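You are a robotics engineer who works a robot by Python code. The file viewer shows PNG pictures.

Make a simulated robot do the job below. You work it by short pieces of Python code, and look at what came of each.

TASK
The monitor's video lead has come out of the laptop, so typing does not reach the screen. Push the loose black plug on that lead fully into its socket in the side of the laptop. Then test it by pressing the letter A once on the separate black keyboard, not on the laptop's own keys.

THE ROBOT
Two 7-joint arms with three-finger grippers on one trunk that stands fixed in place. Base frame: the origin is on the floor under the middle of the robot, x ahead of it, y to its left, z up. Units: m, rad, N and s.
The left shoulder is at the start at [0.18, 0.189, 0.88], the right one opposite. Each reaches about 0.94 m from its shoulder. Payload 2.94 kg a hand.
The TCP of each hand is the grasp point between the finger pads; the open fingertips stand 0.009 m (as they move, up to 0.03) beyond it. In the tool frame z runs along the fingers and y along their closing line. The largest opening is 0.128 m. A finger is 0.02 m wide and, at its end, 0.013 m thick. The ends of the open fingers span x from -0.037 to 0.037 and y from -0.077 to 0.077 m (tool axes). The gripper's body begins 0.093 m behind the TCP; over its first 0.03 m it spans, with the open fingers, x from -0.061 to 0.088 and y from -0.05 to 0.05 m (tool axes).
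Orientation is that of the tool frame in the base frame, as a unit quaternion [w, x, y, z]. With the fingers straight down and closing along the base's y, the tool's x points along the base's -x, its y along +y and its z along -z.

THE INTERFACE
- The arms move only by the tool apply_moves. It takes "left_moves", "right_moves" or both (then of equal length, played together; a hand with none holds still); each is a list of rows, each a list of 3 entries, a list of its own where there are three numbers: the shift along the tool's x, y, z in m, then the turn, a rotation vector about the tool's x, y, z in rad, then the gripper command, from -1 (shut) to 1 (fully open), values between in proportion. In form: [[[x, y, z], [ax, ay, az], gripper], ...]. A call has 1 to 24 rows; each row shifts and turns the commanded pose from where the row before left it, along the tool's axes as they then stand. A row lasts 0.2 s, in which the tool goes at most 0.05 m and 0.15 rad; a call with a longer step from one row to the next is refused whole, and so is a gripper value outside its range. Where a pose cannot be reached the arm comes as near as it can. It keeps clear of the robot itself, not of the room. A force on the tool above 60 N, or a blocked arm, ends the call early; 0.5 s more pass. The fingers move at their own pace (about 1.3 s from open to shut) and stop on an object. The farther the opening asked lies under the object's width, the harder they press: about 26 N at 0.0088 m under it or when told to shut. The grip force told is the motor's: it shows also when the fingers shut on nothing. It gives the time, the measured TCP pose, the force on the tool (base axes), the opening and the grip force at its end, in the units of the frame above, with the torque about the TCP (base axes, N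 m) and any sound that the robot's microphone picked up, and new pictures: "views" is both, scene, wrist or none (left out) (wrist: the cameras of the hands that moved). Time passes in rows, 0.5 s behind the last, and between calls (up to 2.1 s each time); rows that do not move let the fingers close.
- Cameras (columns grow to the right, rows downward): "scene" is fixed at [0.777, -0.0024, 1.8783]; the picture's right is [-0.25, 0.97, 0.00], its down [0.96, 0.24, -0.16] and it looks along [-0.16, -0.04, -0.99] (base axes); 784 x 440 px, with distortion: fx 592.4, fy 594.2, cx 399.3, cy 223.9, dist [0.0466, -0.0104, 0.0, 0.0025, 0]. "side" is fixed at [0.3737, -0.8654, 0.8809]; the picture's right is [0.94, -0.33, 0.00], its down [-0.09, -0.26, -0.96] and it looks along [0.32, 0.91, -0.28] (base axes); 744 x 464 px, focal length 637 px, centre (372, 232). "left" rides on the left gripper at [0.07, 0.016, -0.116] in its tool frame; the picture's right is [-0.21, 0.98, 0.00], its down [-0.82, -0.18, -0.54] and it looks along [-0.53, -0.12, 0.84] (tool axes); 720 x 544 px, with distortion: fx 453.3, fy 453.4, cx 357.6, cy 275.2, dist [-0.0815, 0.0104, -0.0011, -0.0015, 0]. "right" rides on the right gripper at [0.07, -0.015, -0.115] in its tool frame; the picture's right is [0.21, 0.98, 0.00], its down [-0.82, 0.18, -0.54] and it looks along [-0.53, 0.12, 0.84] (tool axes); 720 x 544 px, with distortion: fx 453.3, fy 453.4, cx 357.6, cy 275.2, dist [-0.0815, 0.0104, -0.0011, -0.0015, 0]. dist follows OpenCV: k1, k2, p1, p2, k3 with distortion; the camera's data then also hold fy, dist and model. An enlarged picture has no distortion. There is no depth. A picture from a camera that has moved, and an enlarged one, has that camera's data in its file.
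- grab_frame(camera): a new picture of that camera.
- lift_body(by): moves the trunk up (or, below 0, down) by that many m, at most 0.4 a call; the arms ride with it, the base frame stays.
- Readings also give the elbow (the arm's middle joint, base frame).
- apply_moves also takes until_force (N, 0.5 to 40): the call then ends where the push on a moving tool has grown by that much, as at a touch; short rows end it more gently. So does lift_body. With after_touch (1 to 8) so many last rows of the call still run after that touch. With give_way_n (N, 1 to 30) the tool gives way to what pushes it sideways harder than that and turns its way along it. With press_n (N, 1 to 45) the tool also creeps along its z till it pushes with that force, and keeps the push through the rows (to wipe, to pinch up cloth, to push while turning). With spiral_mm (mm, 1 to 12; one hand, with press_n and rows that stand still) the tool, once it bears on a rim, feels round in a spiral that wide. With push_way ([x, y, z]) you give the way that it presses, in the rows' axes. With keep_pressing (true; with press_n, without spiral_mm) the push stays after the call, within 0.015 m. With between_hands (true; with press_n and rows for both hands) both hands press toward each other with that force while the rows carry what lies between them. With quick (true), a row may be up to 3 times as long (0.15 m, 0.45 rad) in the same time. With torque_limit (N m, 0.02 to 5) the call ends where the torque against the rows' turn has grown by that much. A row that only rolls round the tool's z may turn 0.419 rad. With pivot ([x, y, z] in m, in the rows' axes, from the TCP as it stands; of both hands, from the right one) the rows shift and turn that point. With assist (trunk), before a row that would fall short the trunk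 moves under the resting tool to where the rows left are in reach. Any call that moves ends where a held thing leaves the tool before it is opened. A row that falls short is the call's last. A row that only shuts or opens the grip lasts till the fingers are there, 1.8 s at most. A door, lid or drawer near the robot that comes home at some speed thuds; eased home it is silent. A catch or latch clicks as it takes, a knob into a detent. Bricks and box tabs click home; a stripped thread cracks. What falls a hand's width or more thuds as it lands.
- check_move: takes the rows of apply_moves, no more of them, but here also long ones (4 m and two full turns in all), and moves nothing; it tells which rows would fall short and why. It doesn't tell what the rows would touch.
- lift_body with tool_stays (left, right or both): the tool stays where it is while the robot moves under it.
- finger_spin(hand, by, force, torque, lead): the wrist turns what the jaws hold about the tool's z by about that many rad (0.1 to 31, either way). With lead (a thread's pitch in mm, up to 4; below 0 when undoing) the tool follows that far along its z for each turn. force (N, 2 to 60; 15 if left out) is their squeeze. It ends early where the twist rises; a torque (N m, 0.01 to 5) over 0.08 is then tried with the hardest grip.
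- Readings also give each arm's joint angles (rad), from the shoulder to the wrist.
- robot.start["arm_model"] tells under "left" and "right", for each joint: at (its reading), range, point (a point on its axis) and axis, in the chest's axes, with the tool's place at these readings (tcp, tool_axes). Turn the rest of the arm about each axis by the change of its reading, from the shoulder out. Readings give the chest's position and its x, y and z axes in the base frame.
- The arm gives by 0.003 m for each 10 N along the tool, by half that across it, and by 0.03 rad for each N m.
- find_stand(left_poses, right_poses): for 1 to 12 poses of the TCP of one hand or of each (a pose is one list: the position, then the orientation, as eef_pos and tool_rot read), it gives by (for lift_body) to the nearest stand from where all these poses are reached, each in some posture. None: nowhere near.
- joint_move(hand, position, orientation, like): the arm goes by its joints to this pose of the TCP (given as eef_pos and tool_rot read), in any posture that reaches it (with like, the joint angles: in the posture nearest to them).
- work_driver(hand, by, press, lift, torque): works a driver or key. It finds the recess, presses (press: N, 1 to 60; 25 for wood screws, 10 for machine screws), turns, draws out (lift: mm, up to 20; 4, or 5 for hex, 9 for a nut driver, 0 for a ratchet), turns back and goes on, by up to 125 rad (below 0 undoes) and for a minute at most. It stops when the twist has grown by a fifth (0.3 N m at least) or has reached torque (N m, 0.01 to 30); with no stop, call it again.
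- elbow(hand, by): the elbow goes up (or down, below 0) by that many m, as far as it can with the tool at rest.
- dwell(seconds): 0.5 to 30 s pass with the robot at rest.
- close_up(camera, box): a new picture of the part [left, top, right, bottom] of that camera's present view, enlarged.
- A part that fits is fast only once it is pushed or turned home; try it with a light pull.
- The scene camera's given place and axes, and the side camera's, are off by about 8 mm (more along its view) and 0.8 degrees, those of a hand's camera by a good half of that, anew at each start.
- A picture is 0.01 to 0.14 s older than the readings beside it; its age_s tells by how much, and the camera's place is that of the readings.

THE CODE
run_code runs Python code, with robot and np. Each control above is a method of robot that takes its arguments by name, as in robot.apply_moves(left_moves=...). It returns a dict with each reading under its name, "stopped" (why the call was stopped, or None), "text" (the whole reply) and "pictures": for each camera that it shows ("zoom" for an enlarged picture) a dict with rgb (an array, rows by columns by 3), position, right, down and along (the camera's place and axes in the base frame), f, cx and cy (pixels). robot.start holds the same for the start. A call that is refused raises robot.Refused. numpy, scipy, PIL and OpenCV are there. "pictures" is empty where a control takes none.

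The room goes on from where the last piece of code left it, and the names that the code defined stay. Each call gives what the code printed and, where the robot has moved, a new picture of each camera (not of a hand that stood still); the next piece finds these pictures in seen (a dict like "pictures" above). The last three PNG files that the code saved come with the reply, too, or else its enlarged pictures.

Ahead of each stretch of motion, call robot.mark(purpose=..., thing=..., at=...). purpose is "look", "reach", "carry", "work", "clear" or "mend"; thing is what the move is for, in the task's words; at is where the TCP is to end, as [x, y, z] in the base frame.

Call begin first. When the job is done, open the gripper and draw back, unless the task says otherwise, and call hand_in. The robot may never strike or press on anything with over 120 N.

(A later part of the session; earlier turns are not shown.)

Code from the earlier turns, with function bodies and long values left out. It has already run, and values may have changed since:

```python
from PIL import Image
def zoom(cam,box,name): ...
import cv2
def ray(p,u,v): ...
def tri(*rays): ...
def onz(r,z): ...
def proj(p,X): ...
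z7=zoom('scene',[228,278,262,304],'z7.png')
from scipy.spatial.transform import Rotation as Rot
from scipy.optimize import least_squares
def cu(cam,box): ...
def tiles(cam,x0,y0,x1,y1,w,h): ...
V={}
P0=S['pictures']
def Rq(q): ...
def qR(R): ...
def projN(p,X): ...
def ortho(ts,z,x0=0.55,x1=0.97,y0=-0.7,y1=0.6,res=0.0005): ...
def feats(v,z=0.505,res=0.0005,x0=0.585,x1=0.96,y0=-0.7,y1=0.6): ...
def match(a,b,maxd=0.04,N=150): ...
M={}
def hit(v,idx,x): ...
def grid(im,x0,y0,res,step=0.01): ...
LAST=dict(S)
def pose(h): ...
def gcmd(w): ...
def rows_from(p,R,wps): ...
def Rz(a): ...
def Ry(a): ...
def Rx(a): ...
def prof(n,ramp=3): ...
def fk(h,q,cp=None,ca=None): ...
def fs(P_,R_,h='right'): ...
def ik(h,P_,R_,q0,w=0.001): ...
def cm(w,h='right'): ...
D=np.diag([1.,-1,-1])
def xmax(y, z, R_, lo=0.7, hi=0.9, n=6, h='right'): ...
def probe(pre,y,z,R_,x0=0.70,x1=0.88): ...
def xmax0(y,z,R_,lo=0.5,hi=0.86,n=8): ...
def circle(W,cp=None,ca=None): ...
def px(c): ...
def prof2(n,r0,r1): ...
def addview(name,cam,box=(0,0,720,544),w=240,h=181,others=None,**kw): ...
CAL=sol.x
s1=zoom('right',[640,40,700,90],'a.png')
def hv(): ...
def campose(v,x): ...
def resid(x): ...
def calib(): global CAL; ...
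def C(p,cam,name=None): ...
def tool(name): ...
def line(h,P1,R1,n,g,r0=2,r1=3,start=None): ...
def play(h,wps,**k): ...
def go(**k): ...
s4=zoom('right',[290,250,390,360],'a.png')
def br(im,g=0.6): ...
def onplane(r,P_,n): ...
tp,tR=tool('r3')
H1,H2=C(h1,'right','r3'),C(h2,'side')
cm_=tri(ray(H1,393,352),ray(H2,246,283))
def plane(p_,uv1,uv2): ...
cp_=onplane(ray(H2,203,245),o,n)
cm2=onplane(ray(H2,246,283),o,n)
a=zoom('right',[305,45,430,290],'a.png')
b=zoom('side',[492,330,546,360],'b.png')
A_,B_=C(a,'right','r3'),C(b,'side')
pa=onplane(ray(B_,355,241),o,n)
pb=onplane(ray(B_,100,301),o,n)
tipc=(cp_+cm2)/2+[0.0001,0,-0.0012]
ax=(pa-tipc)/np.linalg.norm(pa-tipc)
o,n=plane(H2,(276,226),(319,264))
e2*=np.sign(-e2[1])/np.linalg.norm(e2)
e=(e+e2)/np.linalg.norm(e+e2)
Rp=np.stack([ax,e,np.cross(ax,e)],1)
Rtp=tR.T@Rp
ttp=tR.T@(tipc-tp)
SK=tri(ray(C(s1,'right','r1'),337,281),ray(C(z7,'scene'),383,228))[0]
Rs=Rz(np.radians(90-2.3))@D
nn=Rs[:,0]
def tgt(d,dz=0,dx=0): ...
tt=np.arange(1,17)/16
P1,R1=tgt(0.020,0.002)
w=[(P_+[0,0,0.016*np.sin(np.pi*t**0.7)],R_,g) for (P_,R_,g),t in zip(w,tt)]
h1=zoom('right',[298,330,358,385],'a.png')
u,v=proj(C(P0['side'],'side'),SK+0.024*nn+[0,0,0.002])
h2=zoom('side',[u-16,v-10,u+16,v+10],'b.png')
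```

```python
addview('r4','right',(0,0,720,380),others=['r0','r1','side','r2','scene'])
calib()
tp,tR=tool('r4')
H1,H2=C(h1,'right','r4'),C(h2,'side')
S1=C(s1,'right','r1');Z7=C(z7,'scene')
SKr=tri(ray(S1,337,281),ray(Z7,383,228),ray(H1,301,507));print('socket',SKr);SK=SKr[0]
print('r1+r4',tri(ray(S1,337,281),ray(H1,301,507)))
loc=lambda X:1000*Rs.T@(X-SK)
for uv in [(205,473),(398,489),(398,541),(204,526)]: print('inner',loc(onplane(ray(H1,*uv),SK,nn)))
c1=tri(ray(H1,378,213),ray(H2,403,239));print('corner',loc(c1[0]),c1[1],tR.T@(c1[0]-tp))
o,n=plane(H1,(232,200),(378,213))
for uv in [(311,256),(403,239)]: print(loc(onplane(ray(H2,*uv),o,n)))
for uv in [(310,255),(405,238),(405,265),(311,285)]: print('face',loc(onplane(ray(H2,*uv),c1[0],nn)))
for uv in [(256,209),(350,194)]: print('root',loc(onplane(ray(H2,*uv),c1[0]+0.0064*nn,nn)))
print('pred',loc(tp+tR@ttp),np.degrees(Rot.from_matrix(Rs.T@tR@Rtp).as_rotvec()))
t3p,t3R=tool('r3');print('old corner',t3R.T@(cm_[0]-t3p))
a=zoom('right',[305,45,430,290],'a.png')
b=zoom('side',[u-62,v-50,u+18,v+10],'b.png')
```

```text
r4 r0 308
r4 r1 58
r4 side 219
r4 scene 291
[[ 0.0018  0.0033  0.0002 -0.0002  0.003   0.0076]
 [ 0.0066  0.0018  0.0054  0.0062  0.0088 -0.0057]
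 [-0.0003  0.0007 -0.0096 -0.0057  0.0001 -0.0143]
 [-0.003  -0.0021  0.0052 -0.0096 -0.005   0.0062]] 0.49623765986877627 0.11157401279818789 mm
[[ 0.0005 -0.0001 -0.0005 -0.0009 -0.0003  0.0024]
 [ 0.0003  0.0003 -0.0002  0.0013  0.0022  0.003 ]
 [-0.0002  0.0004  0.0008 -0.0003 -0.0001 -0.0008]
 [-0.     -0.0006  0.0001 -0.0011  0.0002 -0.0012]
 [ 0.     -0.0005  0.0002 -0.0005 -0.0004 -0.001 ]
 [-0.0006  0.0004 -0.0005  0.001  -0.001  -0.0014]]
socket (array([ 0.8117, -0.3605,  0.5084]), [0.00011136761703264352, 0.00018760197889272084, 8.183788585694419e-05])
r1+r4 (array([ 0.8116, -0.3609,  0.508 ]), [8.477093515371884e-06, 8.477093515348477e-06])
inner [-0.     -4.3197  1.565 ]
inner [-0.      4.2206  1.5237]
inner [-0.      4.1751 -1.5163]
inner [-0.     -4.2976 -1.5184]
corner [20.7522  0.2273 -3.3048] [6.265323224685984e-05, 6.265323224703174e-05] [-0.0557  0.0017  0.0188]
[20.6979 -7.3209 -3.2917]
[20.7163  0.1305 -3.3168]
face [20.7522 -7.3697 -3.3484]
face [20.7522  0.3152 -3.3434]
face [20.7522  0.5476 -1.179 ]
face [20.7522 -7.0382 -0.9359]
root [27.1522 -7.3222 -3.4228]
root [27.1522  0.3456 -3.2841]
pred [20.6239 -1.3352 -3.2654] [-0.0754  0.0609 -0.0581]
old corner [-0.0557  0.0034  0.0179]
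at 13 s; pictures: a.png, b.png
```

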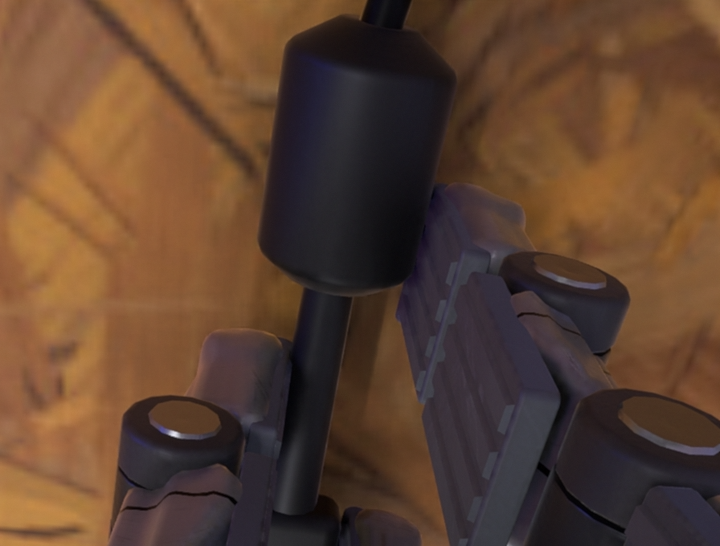

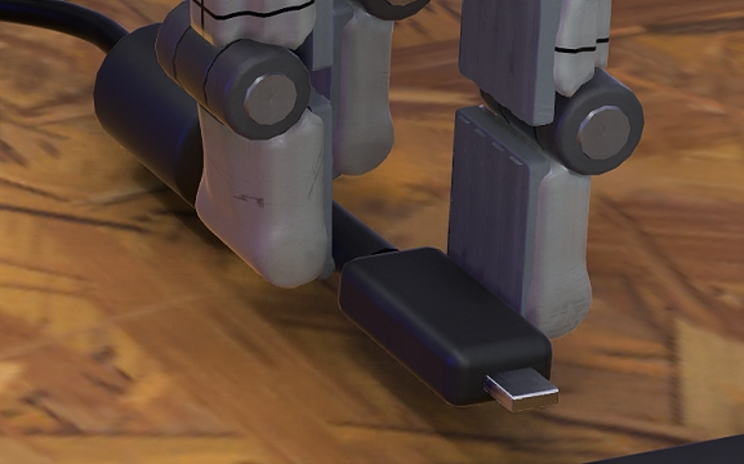

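```python
s5=cu('right',[290,250,390,360])
Image.fromarray(np.hstack([s4['rgb'],s5['rgb']])).save('o1.png')
print({k:h1[k] for k in ('f','cx','cy')},{k:s5[k] for k in ('f','cx','cy')})
S5=C(s5,'right','r4');print(proj(S5,c1[0]))
A_,B_=C(a,'right','r4'),C(b,'side')
o,n=plane(A_,(368.5,70),(339.5,240))
h4=zoom('side',[u-58,v-50,u-26,v-22],'b.png')
```

```text
{'f': 4450.5, 'cx': 651.9, 'cy': -538.7} {'f': 2243.2, 'cx': 447.5, 'cy': 124.9}
[308.8399 503.2909]
at 13 s; pictures: o1.png, b.png
```

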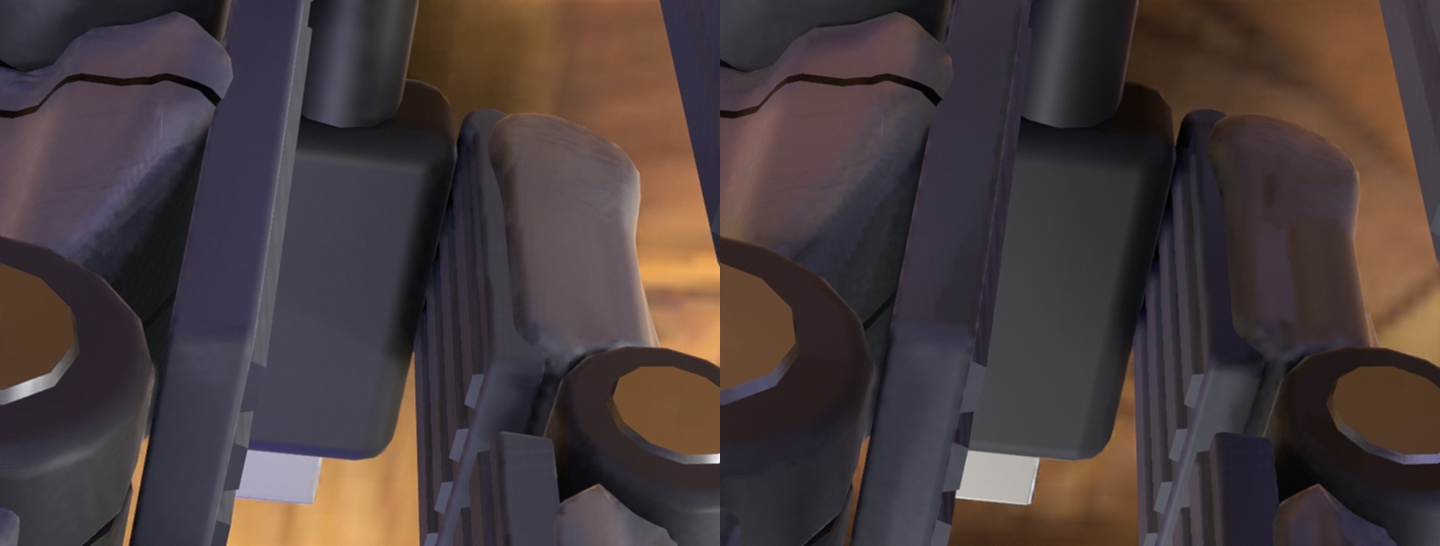

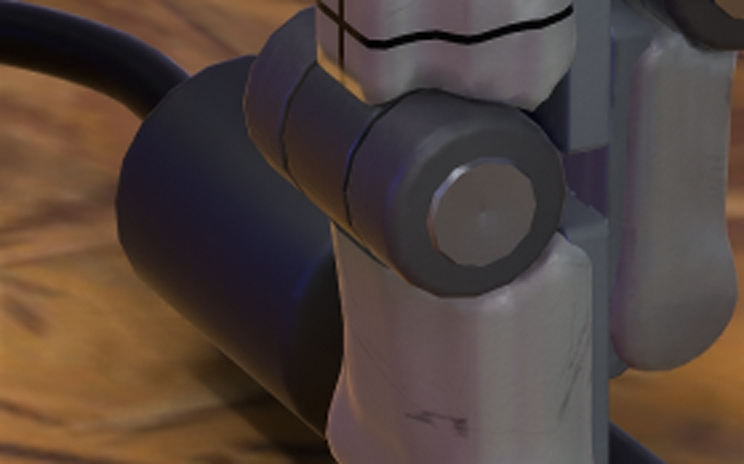

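```python
for k in ('r0','r1','r2','r3','r4'):
    v=V[k];R_=Rq(v['q']);print(k,R_.T@(v['pc']-v['pos']),Rot.from_matrix(R_.T@v['Rc']).as_rotvec(),np.ptp([t['position'] for t in v['t']],axis=0))
print(h1['position'],V['r4']['pc'],s5['position'],h1['along'],s5['along'])
g=robot.grab_frame(camera='right');print(g['text'])
t3p,t3R=tool('r3');o,d=ray(C(s4,'right','r3'),313,502);print(onz((t3R.T@(o-t3p),t3R.T@d),0.0185))
o,d=ray(S5,309,503);print(onz((tR.T@(o-tp),tR.T@d),0.0185))
```

```text
r0 [ 0.0713 -0.0164 -0.1147] [-0.4799 -0.3841  1.3184] [0. 0. 0.]
r1 [ 0.0705 -0.0142 -0.1136] [-0.4792 -0.3861  1.3134] [0. 0. 0.]
r2 [ 0.0696 -0.0152 -0.1154] [-0.4794 -0.3867  1.3132] [0. 0. 0.]
r3 [ 0.0696 -0.0153 -0.1154] [-0.4793 -0.3867  1.3133] [0. 0. 0.]
r4 [ 0.0698 -0.0163 -0.1149] [-0.4804 -0.3887  1.3154] [0. 0. 0.]
[ 0.7968 -0.2126  0.6441] [ 0.7968 -0.2126  0.6441] [ 0.7968 -0.2126  0.6441] [ 0.1243 -0.5442 -0.8296] [ 0.1243 -0.5442 -0.8296]
taken
[-0.0553  0.0033  0.0185]
[-0.0554  0.0017  0.0185]
at 13 s; pictures: none, as the robot has not moved
```

```python
H4=C(h4,'side')
pls=[plane(A_,(281,70),(259,240)),plane(A_,(455,85),(432,190)),plane(H4,(140,272),(320,435))]
f=lambda v:[abs((SK+Rs@np.array([0.112,v[0],v[1]])-o)@n)-v[2] for o,n in pls]
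sol=least_squares(f,[-0.003,-0.002,0.011],x_scale=0.001);print(sol.x*1000)
tipL=np.array([20.75,-3.45,-2.15])/1000
print('yaw,pitch deg',np.degrees((sol.x[:2]-tipL[1:])/(0.112-tipL[0])))
cp4,cR4=campose(V['r4'],CAL)
TIPC=cR4.T@(SK+Rs@tipL-cp4);FERC=cR4.T@(SK+Rs@np.array([0.112,*sol.x[:2]])-cp4);EDGC=cR4.T@Rs[:,1]
print(TIPC,SK[2]-CAL[24])
```

```text
[-2.8061 -2.5418 10.9738]
yaw,pitch deg [ 0.4043 -0.246 ]
[-0.0148  0.0294  0.181 ] 0.012185989693810406
at 13 s; pictures: none, as the robot has not moved
```

```python
def relrows(dL,rotL=(0,0,0),n=4,g=-1,r0=2,r1=2):
    # shift of the plug's tip and turn about it, in the socket's axes
    dR=Rot.from_rotvec(Rs@np.array(rotL,float)).as_matrix()
    R1=dR@tR;P1=tp+tR@ttp+Rs@np.array(dL)-R1@ttp
    return rows_from(tp,tR,line('right',P1,R1,n,g,r0,r1,start=(tp,tR))),P1
rows,P1=relrows(np.array([0.003,0,0])-tipL,(0,0,np.radians(-0.4)),5)
robot.mark(purpose='carry',thing='loose black plug',at=P1.tolist())
r=go(right_moves=rows)
h1=zoom('right',[298,322,358,377],'a.png')
addview('r5','right',(0,0,720,362),others=['r0','r4','side'])
def refine(name):
    global CAL
    V[name]['name']=name
    x=np.r_[CAL,np.zeros(25+6*len(hv())-len(CAL))];j=25+6*hv().index(name)
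    def f(e):
        x[j:j+6]=e;r=[e/np.array([.003]*3+[.01]*3)]
        for (a,b),g in M.items():
            if a==name: r.append((hit(V[a],g[:,0],x)-hit(V[b],g[:,1],x))[:,:2].ravel()/(0.0001 if b=='r4' else 0.0003))
        return np.concatenate(r)
    sol=least_squares(f,np.zeros(6),x_scale=0.001);x[j:j+6]=sol.x;CAL=x
    cp,cR=campose(V[name],CAL)
    t,fe=loc(cp+cR@TIPC),loc(cp+cR@FERC)
    print('corr',sol.x,'\ntip',t,'ferrite',fe,'roll',np.degrees((Rs.T@cR@EDGC)[2]));return t/1000
tipL=refine('r5');tp,tR=tool('r5')
def overlay(p_,name,fn):
    q=C(p_,'right',name);im=br(p_['rgb'],0.7).copy();cp,cR=campose(V[name],CAL)
    for w_,h_,c_,col in [(4.25,1.52,SK,(0,255,0)),(5.2,2.47,SK,(0,255,255)),(3.87,1.17,cp+cR@TIPC,(255,0,0))]:
        pts=[proj(q,c_+Rs@np.array([0,a*w_,b*h_])/1000) for a,b in [(-1,-1),(1,-1),(1,1),(-1,1)]]
        cv2.polylines(im,[np.round(pts).astype(np.int32)],True,col,1)
    Image.fromarray(im).save(fn)
overlay(h1,'r5','o1.png')
```

```text
clock: 14.1
right_eef_pos: [0.8169, -0.3019, 0.5288]
right_tool_rot: [0.023, 0.729, 0.684, 0.018]
right_wrist_force: [0.5, -0.7, -1.0]
right_torque: [-0.01, 0.0, -0.02]
right_opening: 0.0145
right_gripper_force: 26.1
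right_joint angles: [1.808, 1.035, -0.878, 1.005, -1.888, 1.491, -1.169]
right_elbow: [0.475, -0.3823, 0.7844]
right joints allow a turn about the tool's z of: [4.538, -1.745]
chest position: [0.1308, 0.0, 0.8861]
r5 r0 271
r5 r4 266
r5 side 198
corr [-0.0019  0.0009  0.0011 -0.0015  0.0007  0.0011] 
tip [ 3.822  -0.5873 -0.7512] ferrite [95.0743 -0.8366 -1.0356] roll 0.06734118110223196
at 14 s; pictures: scene, right, side, a.png, o1.png
```

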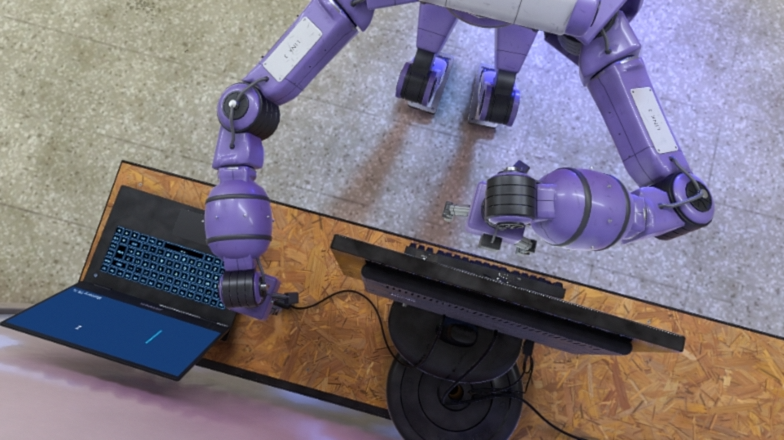

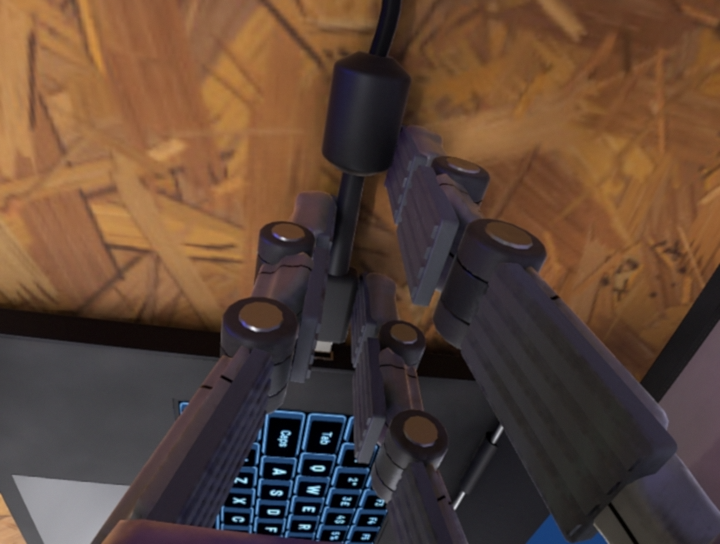

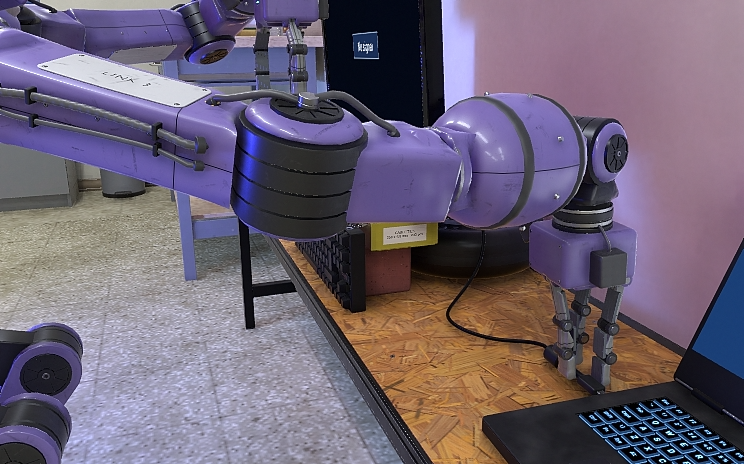

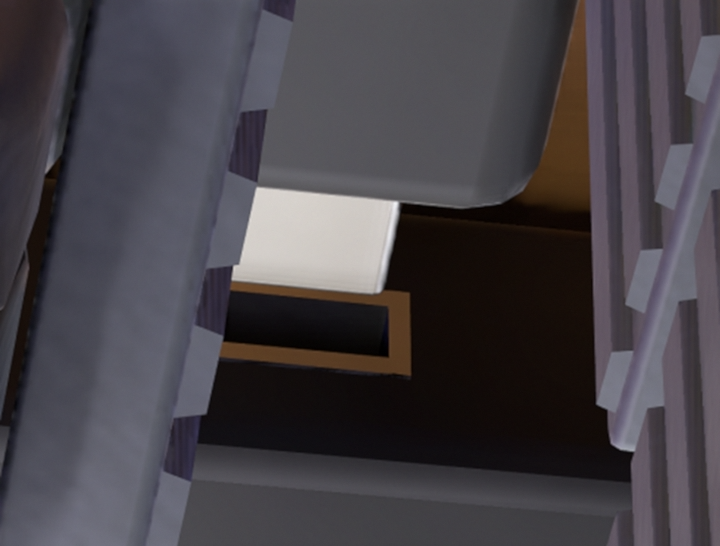

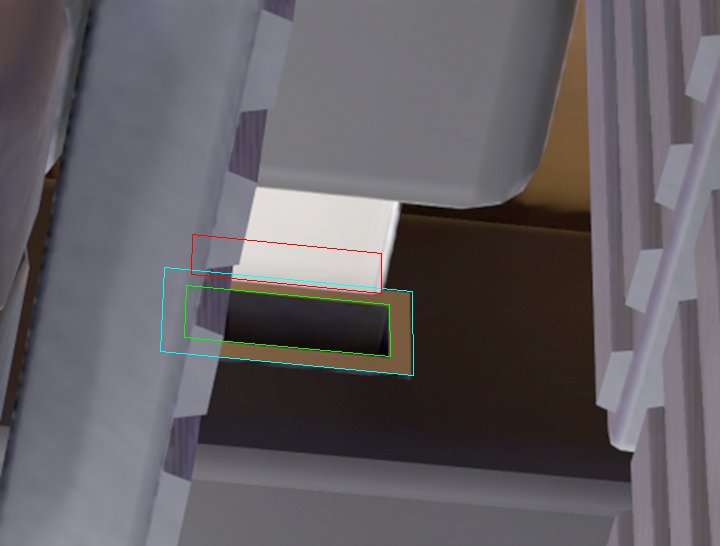

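```python
def srow(d,g=-1): return [(tR.T@Rs@(np.array(d)/1000)).tolist(),[0,0,0],g]
rows=[srow([-1.2,0.35,0.45]),srow([-1.0,0.22,0.3])]+[srow([-0.9,0,0])]*11
robot.mark(purpose='work',thing='loose black plug into the laptop socket',at=(tp+Rs@np.array([-0.0105,0.0006,0.0007])).tolist())
r=go(right_moves=rows,until_force=7)
h1=zoom('right',[298,322,358,377],'a.png')
addview('r6','right',(0,0,720,362),others=['r0','r4','side'])
tipL=refine('r6');tp,tR=tool('r6');overlay(h1,'r6','o1.png')
```

```text
clock: 16.5
right_eef_pos: [0.816, -0.3071, 0.5271]
right_tool_rot: [0.021, 0.729, 0.684, 0.02]
right_wrist_force: [0.5, 1.5, 0.4]
right_torque: [0.01, -0.04, -0.03]
right_opening: 0.0145
right_gripper_force: 25.7
right_joint angles: [1.805, 1.038, -0.874, 0.993, -1.881, 1.484, -1.185]
right_elbow: [0.475, -0.3823, 0.7844]
right joints allow a turn about the tool's z of: [4.538, -1.745]
chest position: [0.1308, 0.0, 0.8861]
stopped in row 10 (right hand): the force on the tool changed by as much as was asked; the commanded pose now lies on the row's line, as far along as the tool got
r6 r0 247
r6 r4 228
r6 side 176
corr [-0.0017 -0.0003  0.0017 -0.0009  0.0011  0.001 ] 
tip [-0.3549  0.8787  0.7076] ferrite [90.8924  0.5434 -0.2638] roll -0.03727194491919262
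at 16 s; pictures: scene, right, side, a.png, o1.png
```

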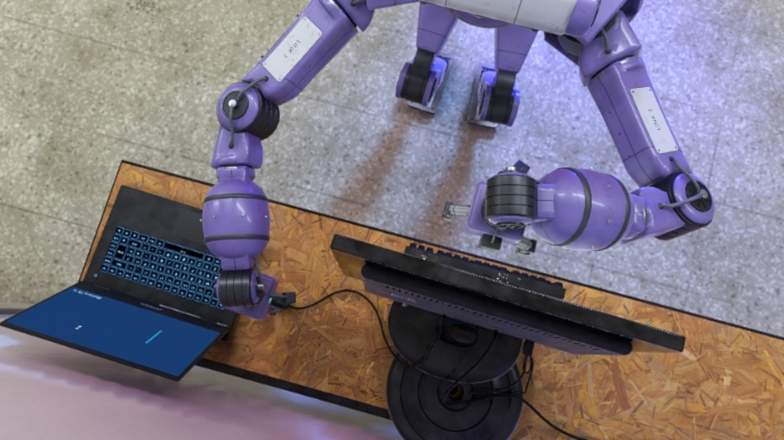

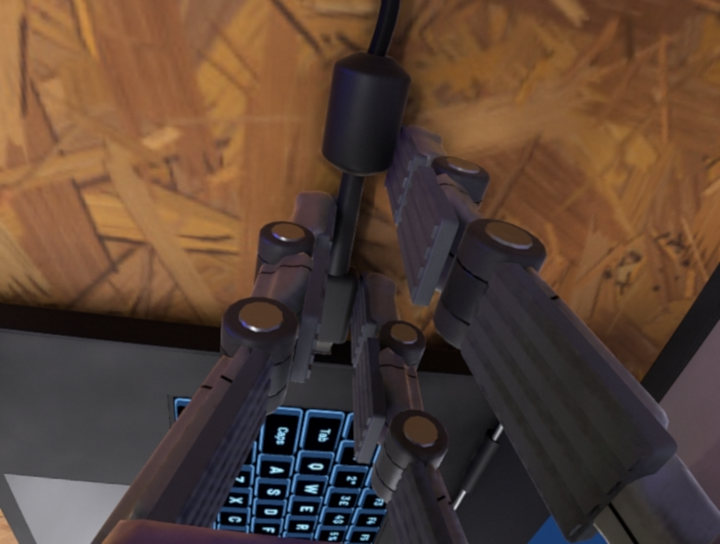

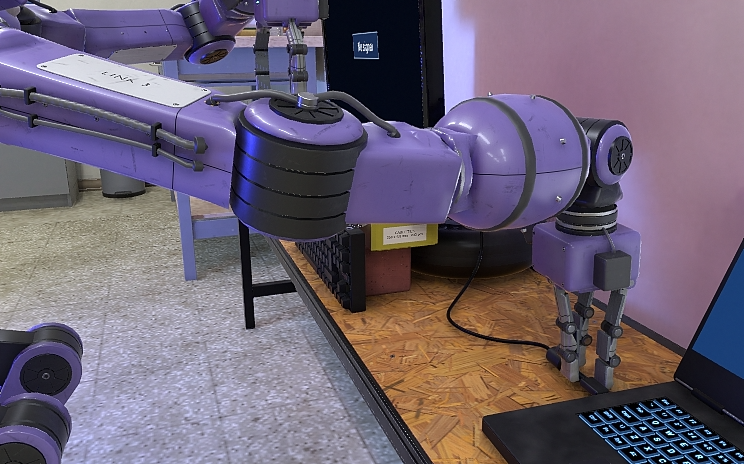

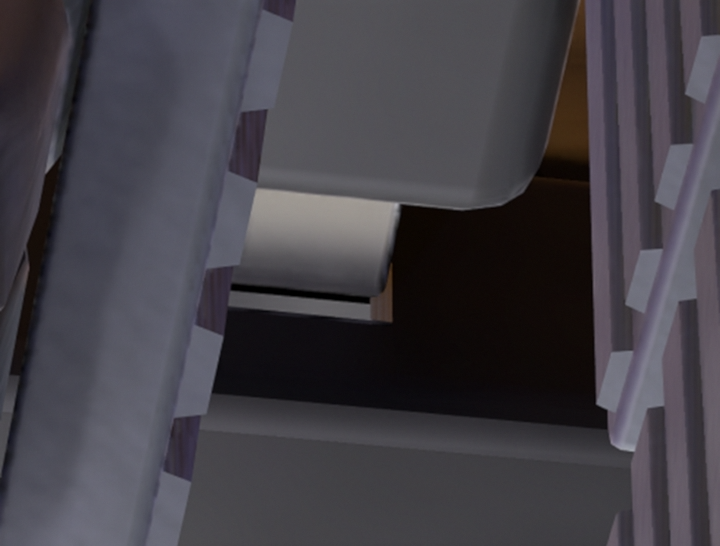

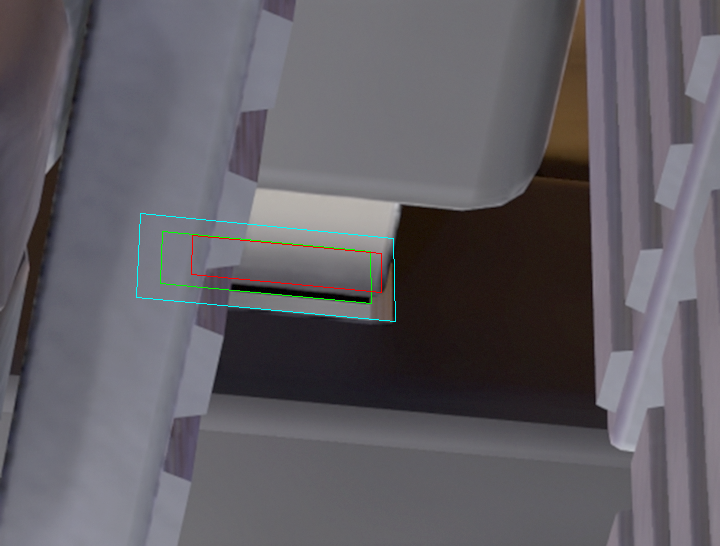

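```python
rows=[srow([0.15,-0.45,-0.2]),srow([0,-0.45,-0.15]),srow([0,0,0]),srow([0,0,0])]
robot.mark(purpose='work',thing='loose black plug into the laptop socket',at=(tp+Rs@np.array([0,-0.0009,-0.00035])).tolist())
r=go(right_moves=rows)
h1=zoom('right',[298,322,358,377],'a.png')
addview('r7','right',(0,0,720,362),others=['r0','r4','side'])
tipL=refine('r7');tp,tR=tool('r7');overlay(h1,'r7','o1.png')
```

```text
clock: 17.3
right_eef_pos: [0.8155, -0.3069, 0.5268]
right_tool_rot: [0.021, 0.729, 0.684, 0.018]
right_wrist_force: [2.4, 1.9, -0.2]
right_mean force: [1.92, 1.57, -0.51]
right_torque: [0.02, -0.05, 0.08]
right_opening: 0.0145
right_gripper_force: 26.3
right_joint angles: [1.806, 1.037, -0.878, 0.995, -1.885, 1.487, -1.183]
right_elbow: [0.475, -0.3823, 0.7844]
right joints allow a turn about the tool's z of: [4.538, -1.745]
chest position: [0.1309, 0.0, 0.8861]
r7 r0 235
r7 r4 223
r7 side 160
corr [-0.0012  0.      0.0013 -0.0013 -0.0001  0.001 ] 
tip [-0.3657  0.4558  0.7173] ferrite [90.8845 -0.0891  0.2334] roll 0.08116442215124889
at 17 s; pictures: scene, side, a.png, o1.png
```

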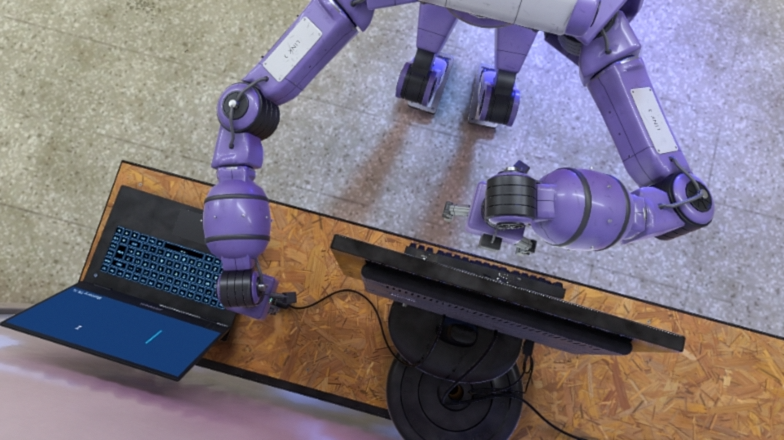

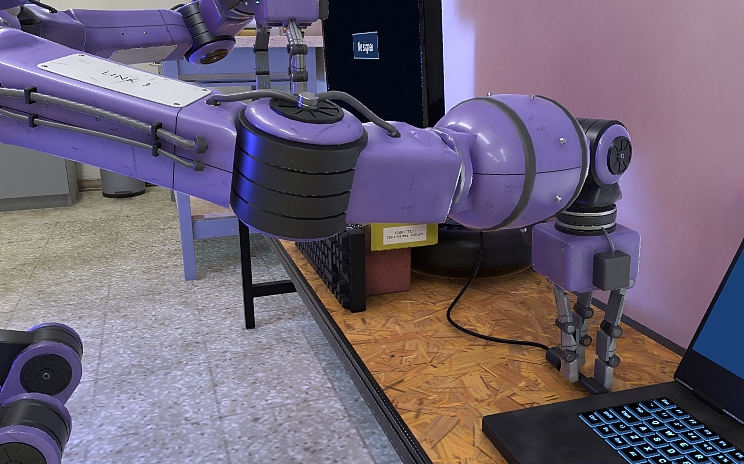

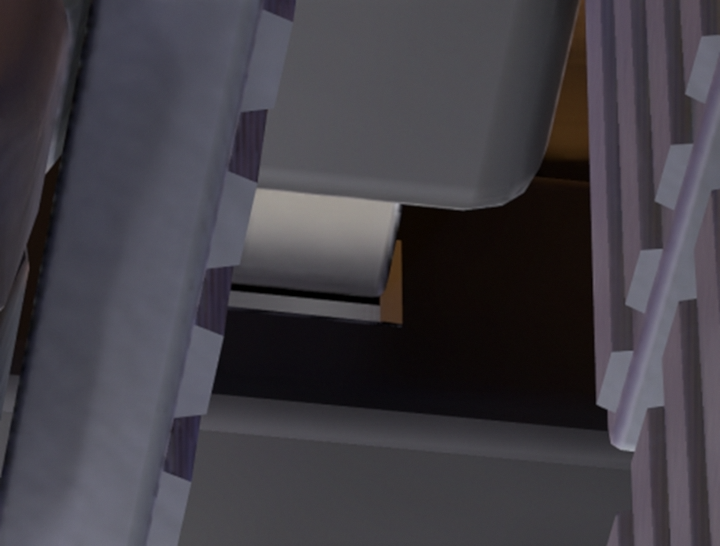

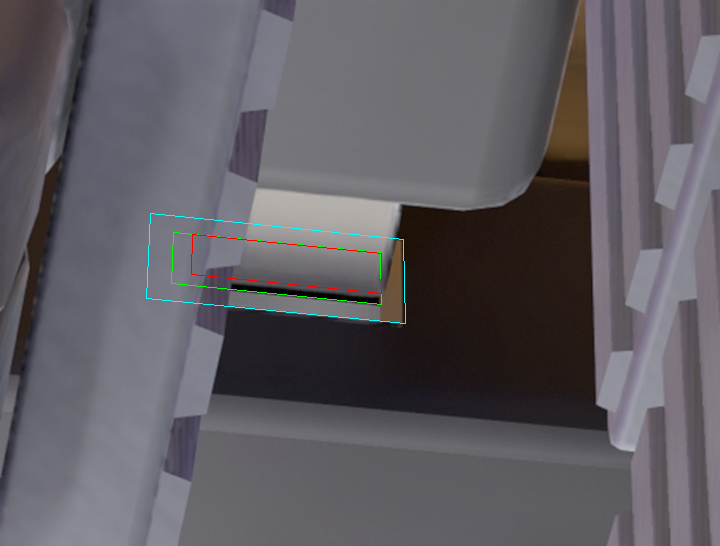

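```python
rows=[srow([0.8,0,-0.2]),srow([0,0,0]),srow([0,0,0])]
robot.mark(purpose='work',thing='loose black plug into the laptop socket',at=(tp+Rs@np.array([0.0008,-0.0004,-0.0005])).tolist())
r=go(right_moves=rows)
def look(name):
    global tipL,tp,tR,h1
    h1=zoom('right',[298,322,358,377],'a.png')
    addview(name,'right',(0,0,720,362),others=['r0','r4','side'])
    tipL=refine(name);tp,tR=tool(name);overlay(h1,name,'o1.png')
look('r8')
```

```text
clock: 18.2
right_eef_pos: [0.8168, -0.3045, 0.5275]
right_tool_rot: [0.021, 0.729, 0.683, 0.018]
right_wrist_force: [0.5, -0.3, -2.6]
right_mean force: [0.67, -0.82, -1.86]
right_torque: [0.12, -0.03, -0.02]
right_opening: 0.0141
right_gripper_force: 26.1
right_joint angles: [1.808, 1.037, -0.878, 0.995, -1.885, 1.489, -1.18]
right_elbow: [0.475, -0.3823, 0.7844]
right joints allow a turn about the tool's z of: [4.538, -1.745]
chest position: [0.1309, -0.0001, 0.886]
r8 r0 258
r8 r4 225
r8 side 192
corr [-0.0021  0.0002  0.0018 -0.0014  0.0004  0.001 ] 
tip [ 0.2129 -0.0766  0.623 ] ferrite [91.4642 -0.3784  0.1266] roll 0.2313643643197915
at 18 s; pictures: scene, side, a.png, o1.png
```

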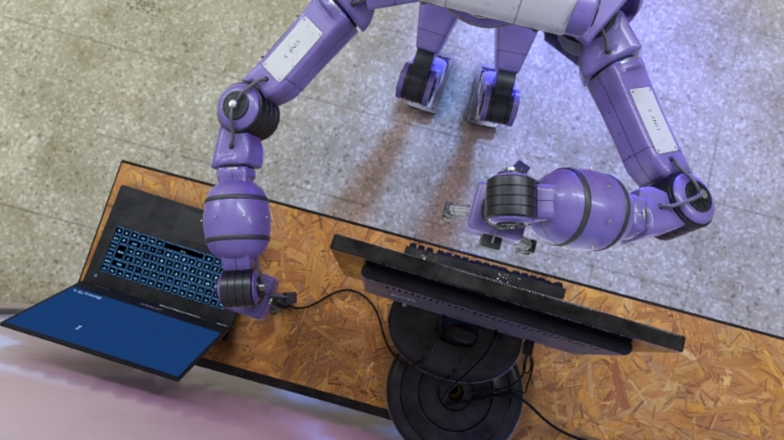

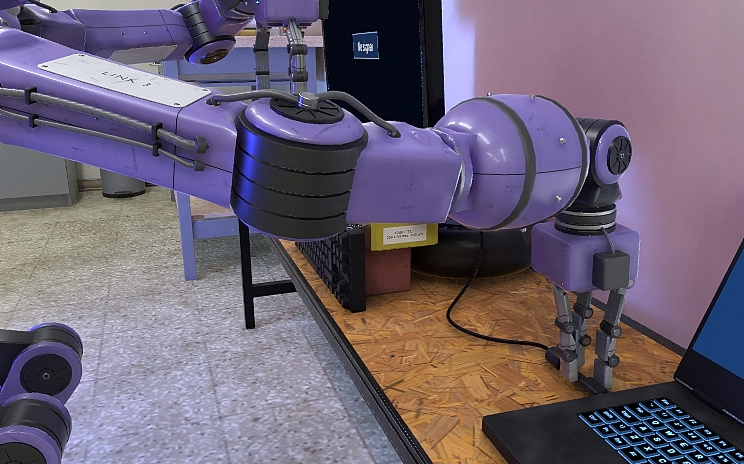

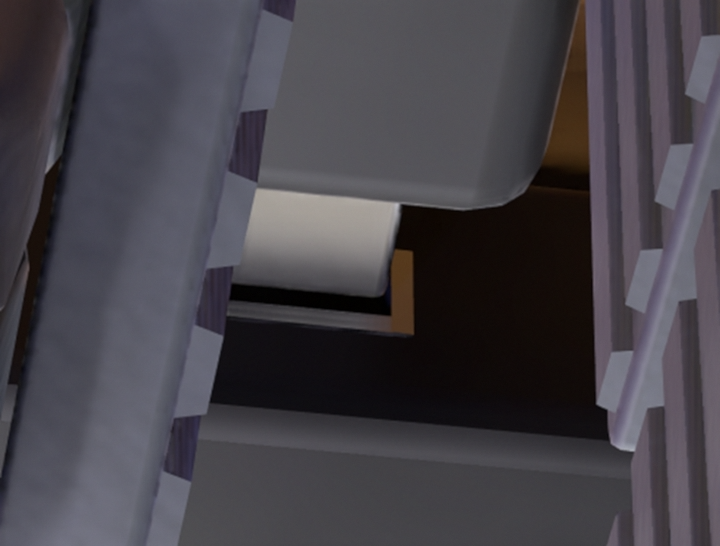

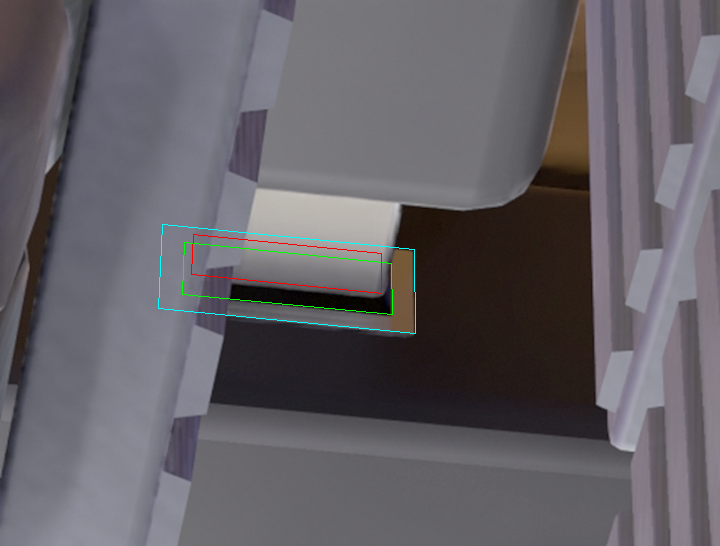

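```python
r=robot.dwell(seconds=0.6);LAST.update(r);print('\n'.join(l for l in r['text'].split('\n') if l.startswith('right')))
look('r9')
u,v=proj(C(P0['side'],'side'),SK+0.015*nn)
h2=zoom('side',[u-24,v-18,u+24,v+12],'b.png')
```

```text
right_eef_pos: [0.8169, -0.3042, 0.5276]
right_tool_rot: [0.02, 0.729, 0.683, 0.018]
right_wrist_force: [-0.7, 1.0, -1.7]
right_mean force: [-0.33, -0.21, -2.12]
right_torque: [0.1, -0.01, -0.02]
right_opening: 0.0141
right_gripper_force: 25.9
right_joint angles: [1.808, 1.037, -0.878, 0.995, -1.883, 1.489, -1.18]
right_elbow: [0.475, -0.3823, 0.7844]
r9 r0 235
r9 r4 217
r9 side 167
corr [-0.0022  0.0002  0.0017 -0.0007  0.      0.0009] 
tip [ 0.5564 -0.0884  0.6455] ferrite [91.8068 -0.3309 -0.0104] roll 0.20504226843570522
at 19 s; pictures: scene, side, a.png, o1.png, b.png
```

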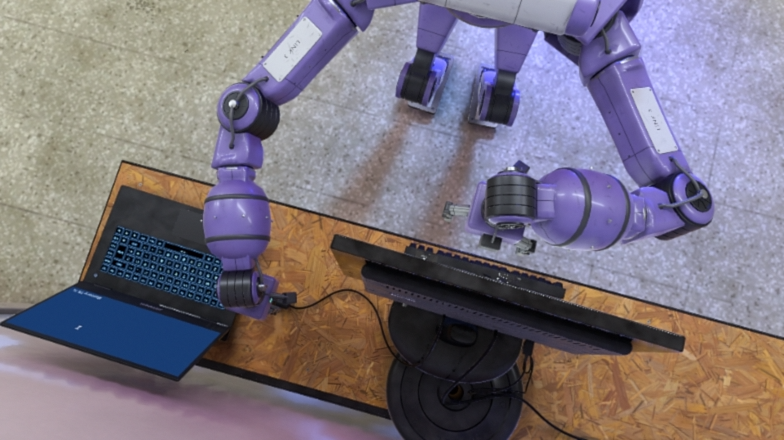

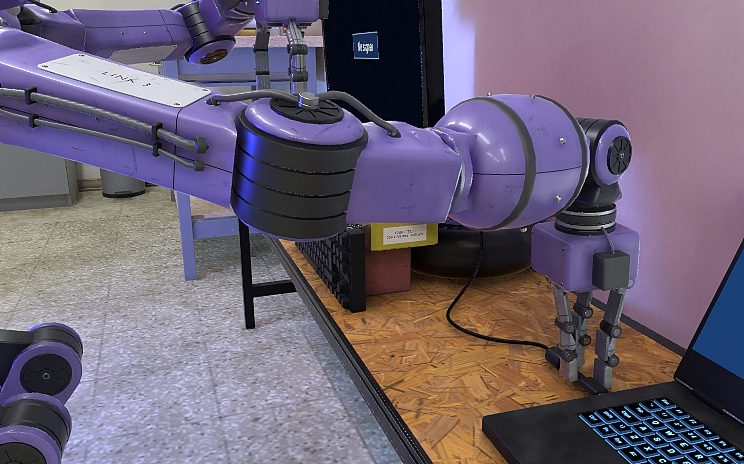

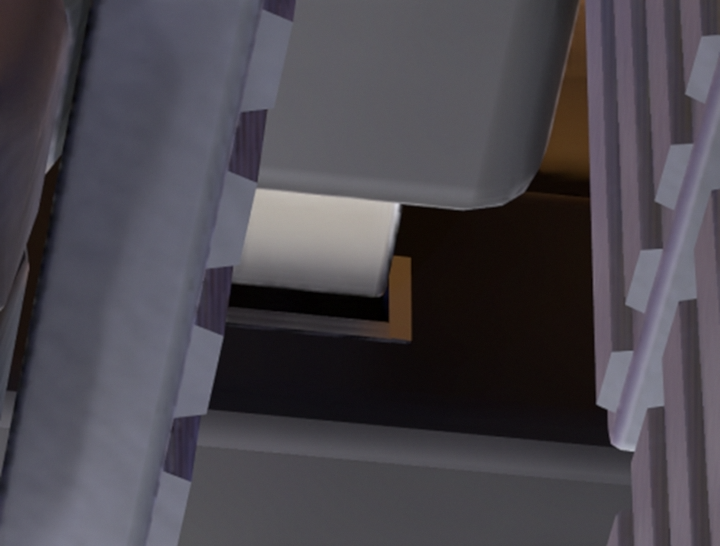

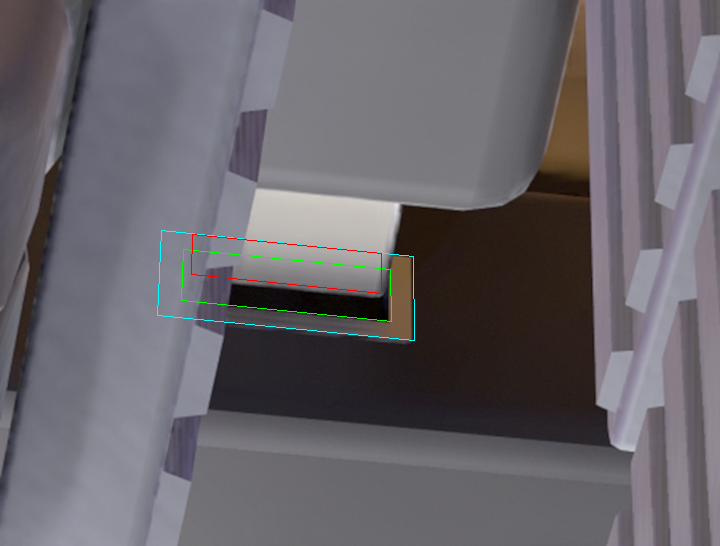

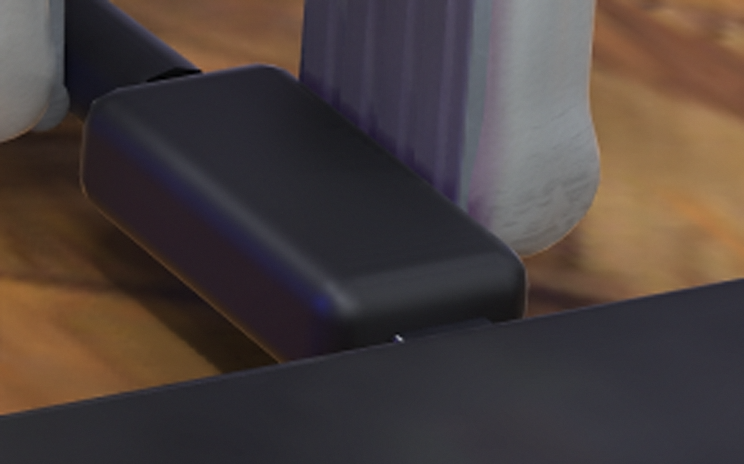

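```python
H2=C(h2,'side');print(loc(onplane(ray(H2,397,337),SK-0.0039*Rs[:,1],Rs[:,1])))
rows=[srow([-0.4,0,0.4])]+[srow([-0.7,0,0])]*12
robot.mark(purpose='work',thing='loose black plug into the laptop socket',at=(tp+Rs@np.array([-0.0075,0,0.0004])).tolist())
r=go(right_moves=rows,until_force=12)
look('r10')
```

```text
[ 6.7212 -3.9    -0.7185]
clock: 21.7
right_eef_pos: [0.8163, -0.3073, 0.5275]
right_tool_rot: [0.017, 0.729, 0.684, 0.022]
right_wrist_force: [-0.3, 11.4, 0.4]
right_torque: [0.22, 0.0, -0.09]
right_opening: 0.0141
right_gripper_force: 26.4
right_joint angles: [1.803, 1.042, -0.871, 0.988, -1.871, 1.484, -1.197]
right_elbow: [0.4765, -0.3857, 0.7844]
right joints allow a turn about the tool's z of: [4.363, -1.745]
chest position: [0.1308, 0.0004, 0.8861]
r10 r0 266
r10 r4 233
r10 side 195
corr [-0.0013  0.0009  0.0003 -0.0013  0.0006  0.0018] 
tip [-2.4883  0.0546  0.6833] ferrite [88.7463 -0.4748 -1.0781] roll 0.17776411779728243
at 22 s; pictures: scene, right, side, a.png, o1.png
```

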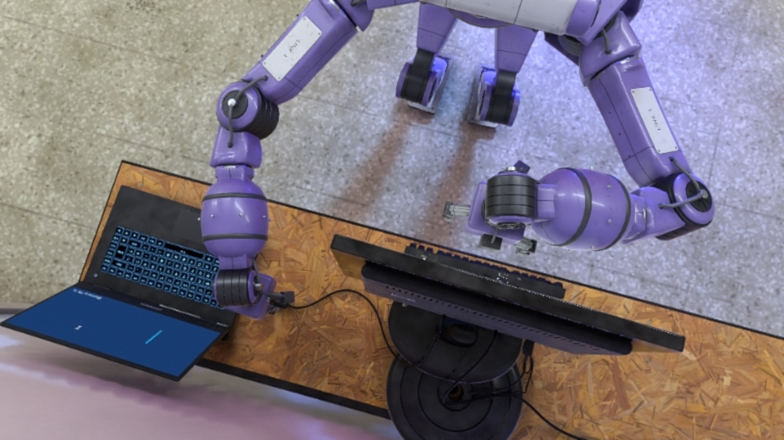

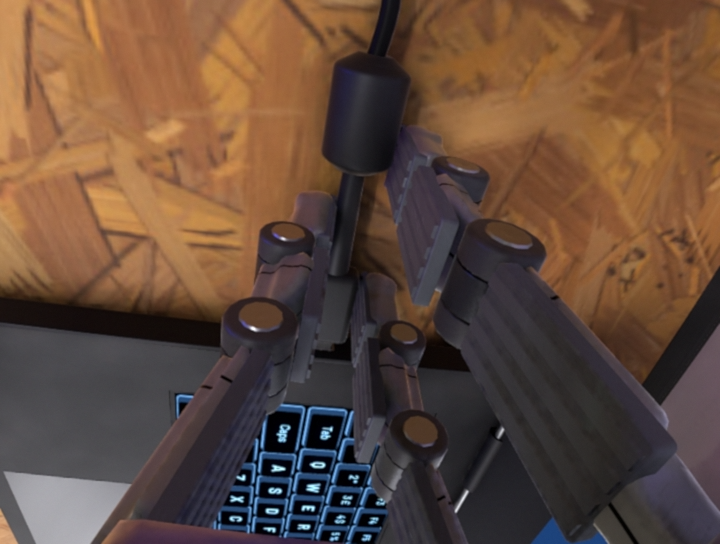

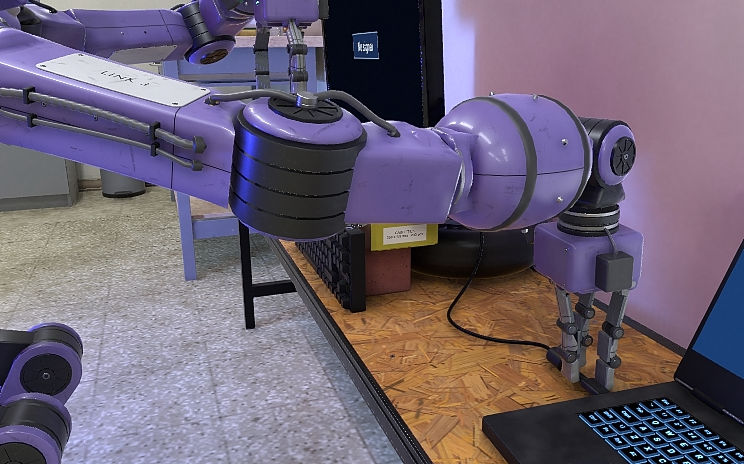

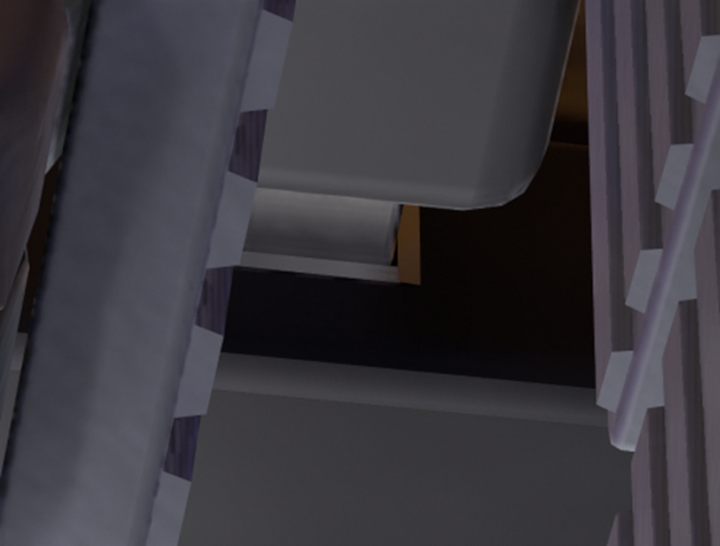

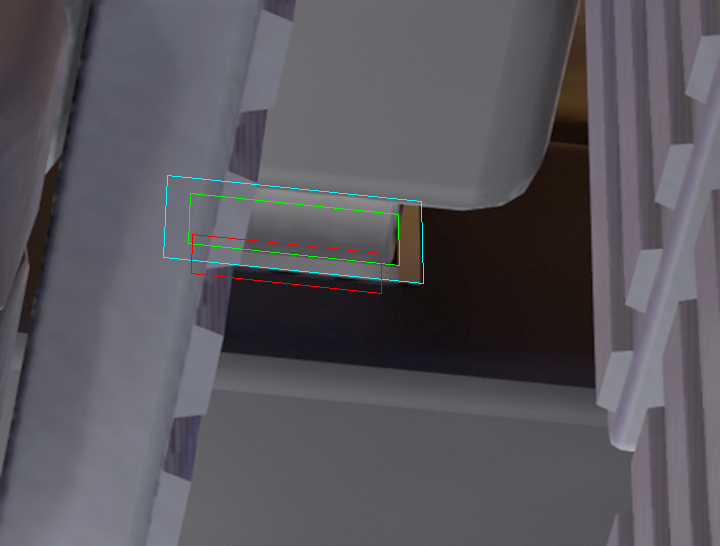

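```python
rows,P1=relrows([-0.0012,0,0],np.radians([0,-0.8,0.2]),3,r0=1,r1=1)
rows+=[srow([-0.8,0,0])]*8
robot.mark(purpose='work',thing='loose black plug into the laptop socket',at=(tp+Rs@np.array([-0.0045,0,0.0008])).tolist())
r=go(right_moves=rows,until_force=12)
look('r11')
```

```text
clock: 24.2
right_eef_pos: [0.8161, -0.312, 0.5279]
right_tool_rot: [0.02, 0.728, 0.685, 0.02]
right_wrist_force: [1.6, 15.2, -1.1]
right_torque: [0.39, -0.05, -0.04]
right_opening: 0.0146
right_gripper_force: 25.4
right_joint angles: [1.805, 1.047, -0.876, 0.986, -1.874, 1.482, -1.203]
right_elbow: [0.4726, -0.3863, 0.7876]
right joints allow a turn about the tool's z of: [4.363, -1.745]
chest position: [0.1311, 0.0003, 0.8848]
heard: snap
r11 r0 227
r11 r4 203
r11 side 153
corr [-0.0006  0.001   0.0011 -0.0003 -0.0002 -0.0011] 
tip [-7.3274  0.3357  0.7323] ferrite [83.9203 -0.3044 -0.0256] roll 0.0953995225689974
at 24 s; pictures: scene, right, side, a.png, o1.png
```

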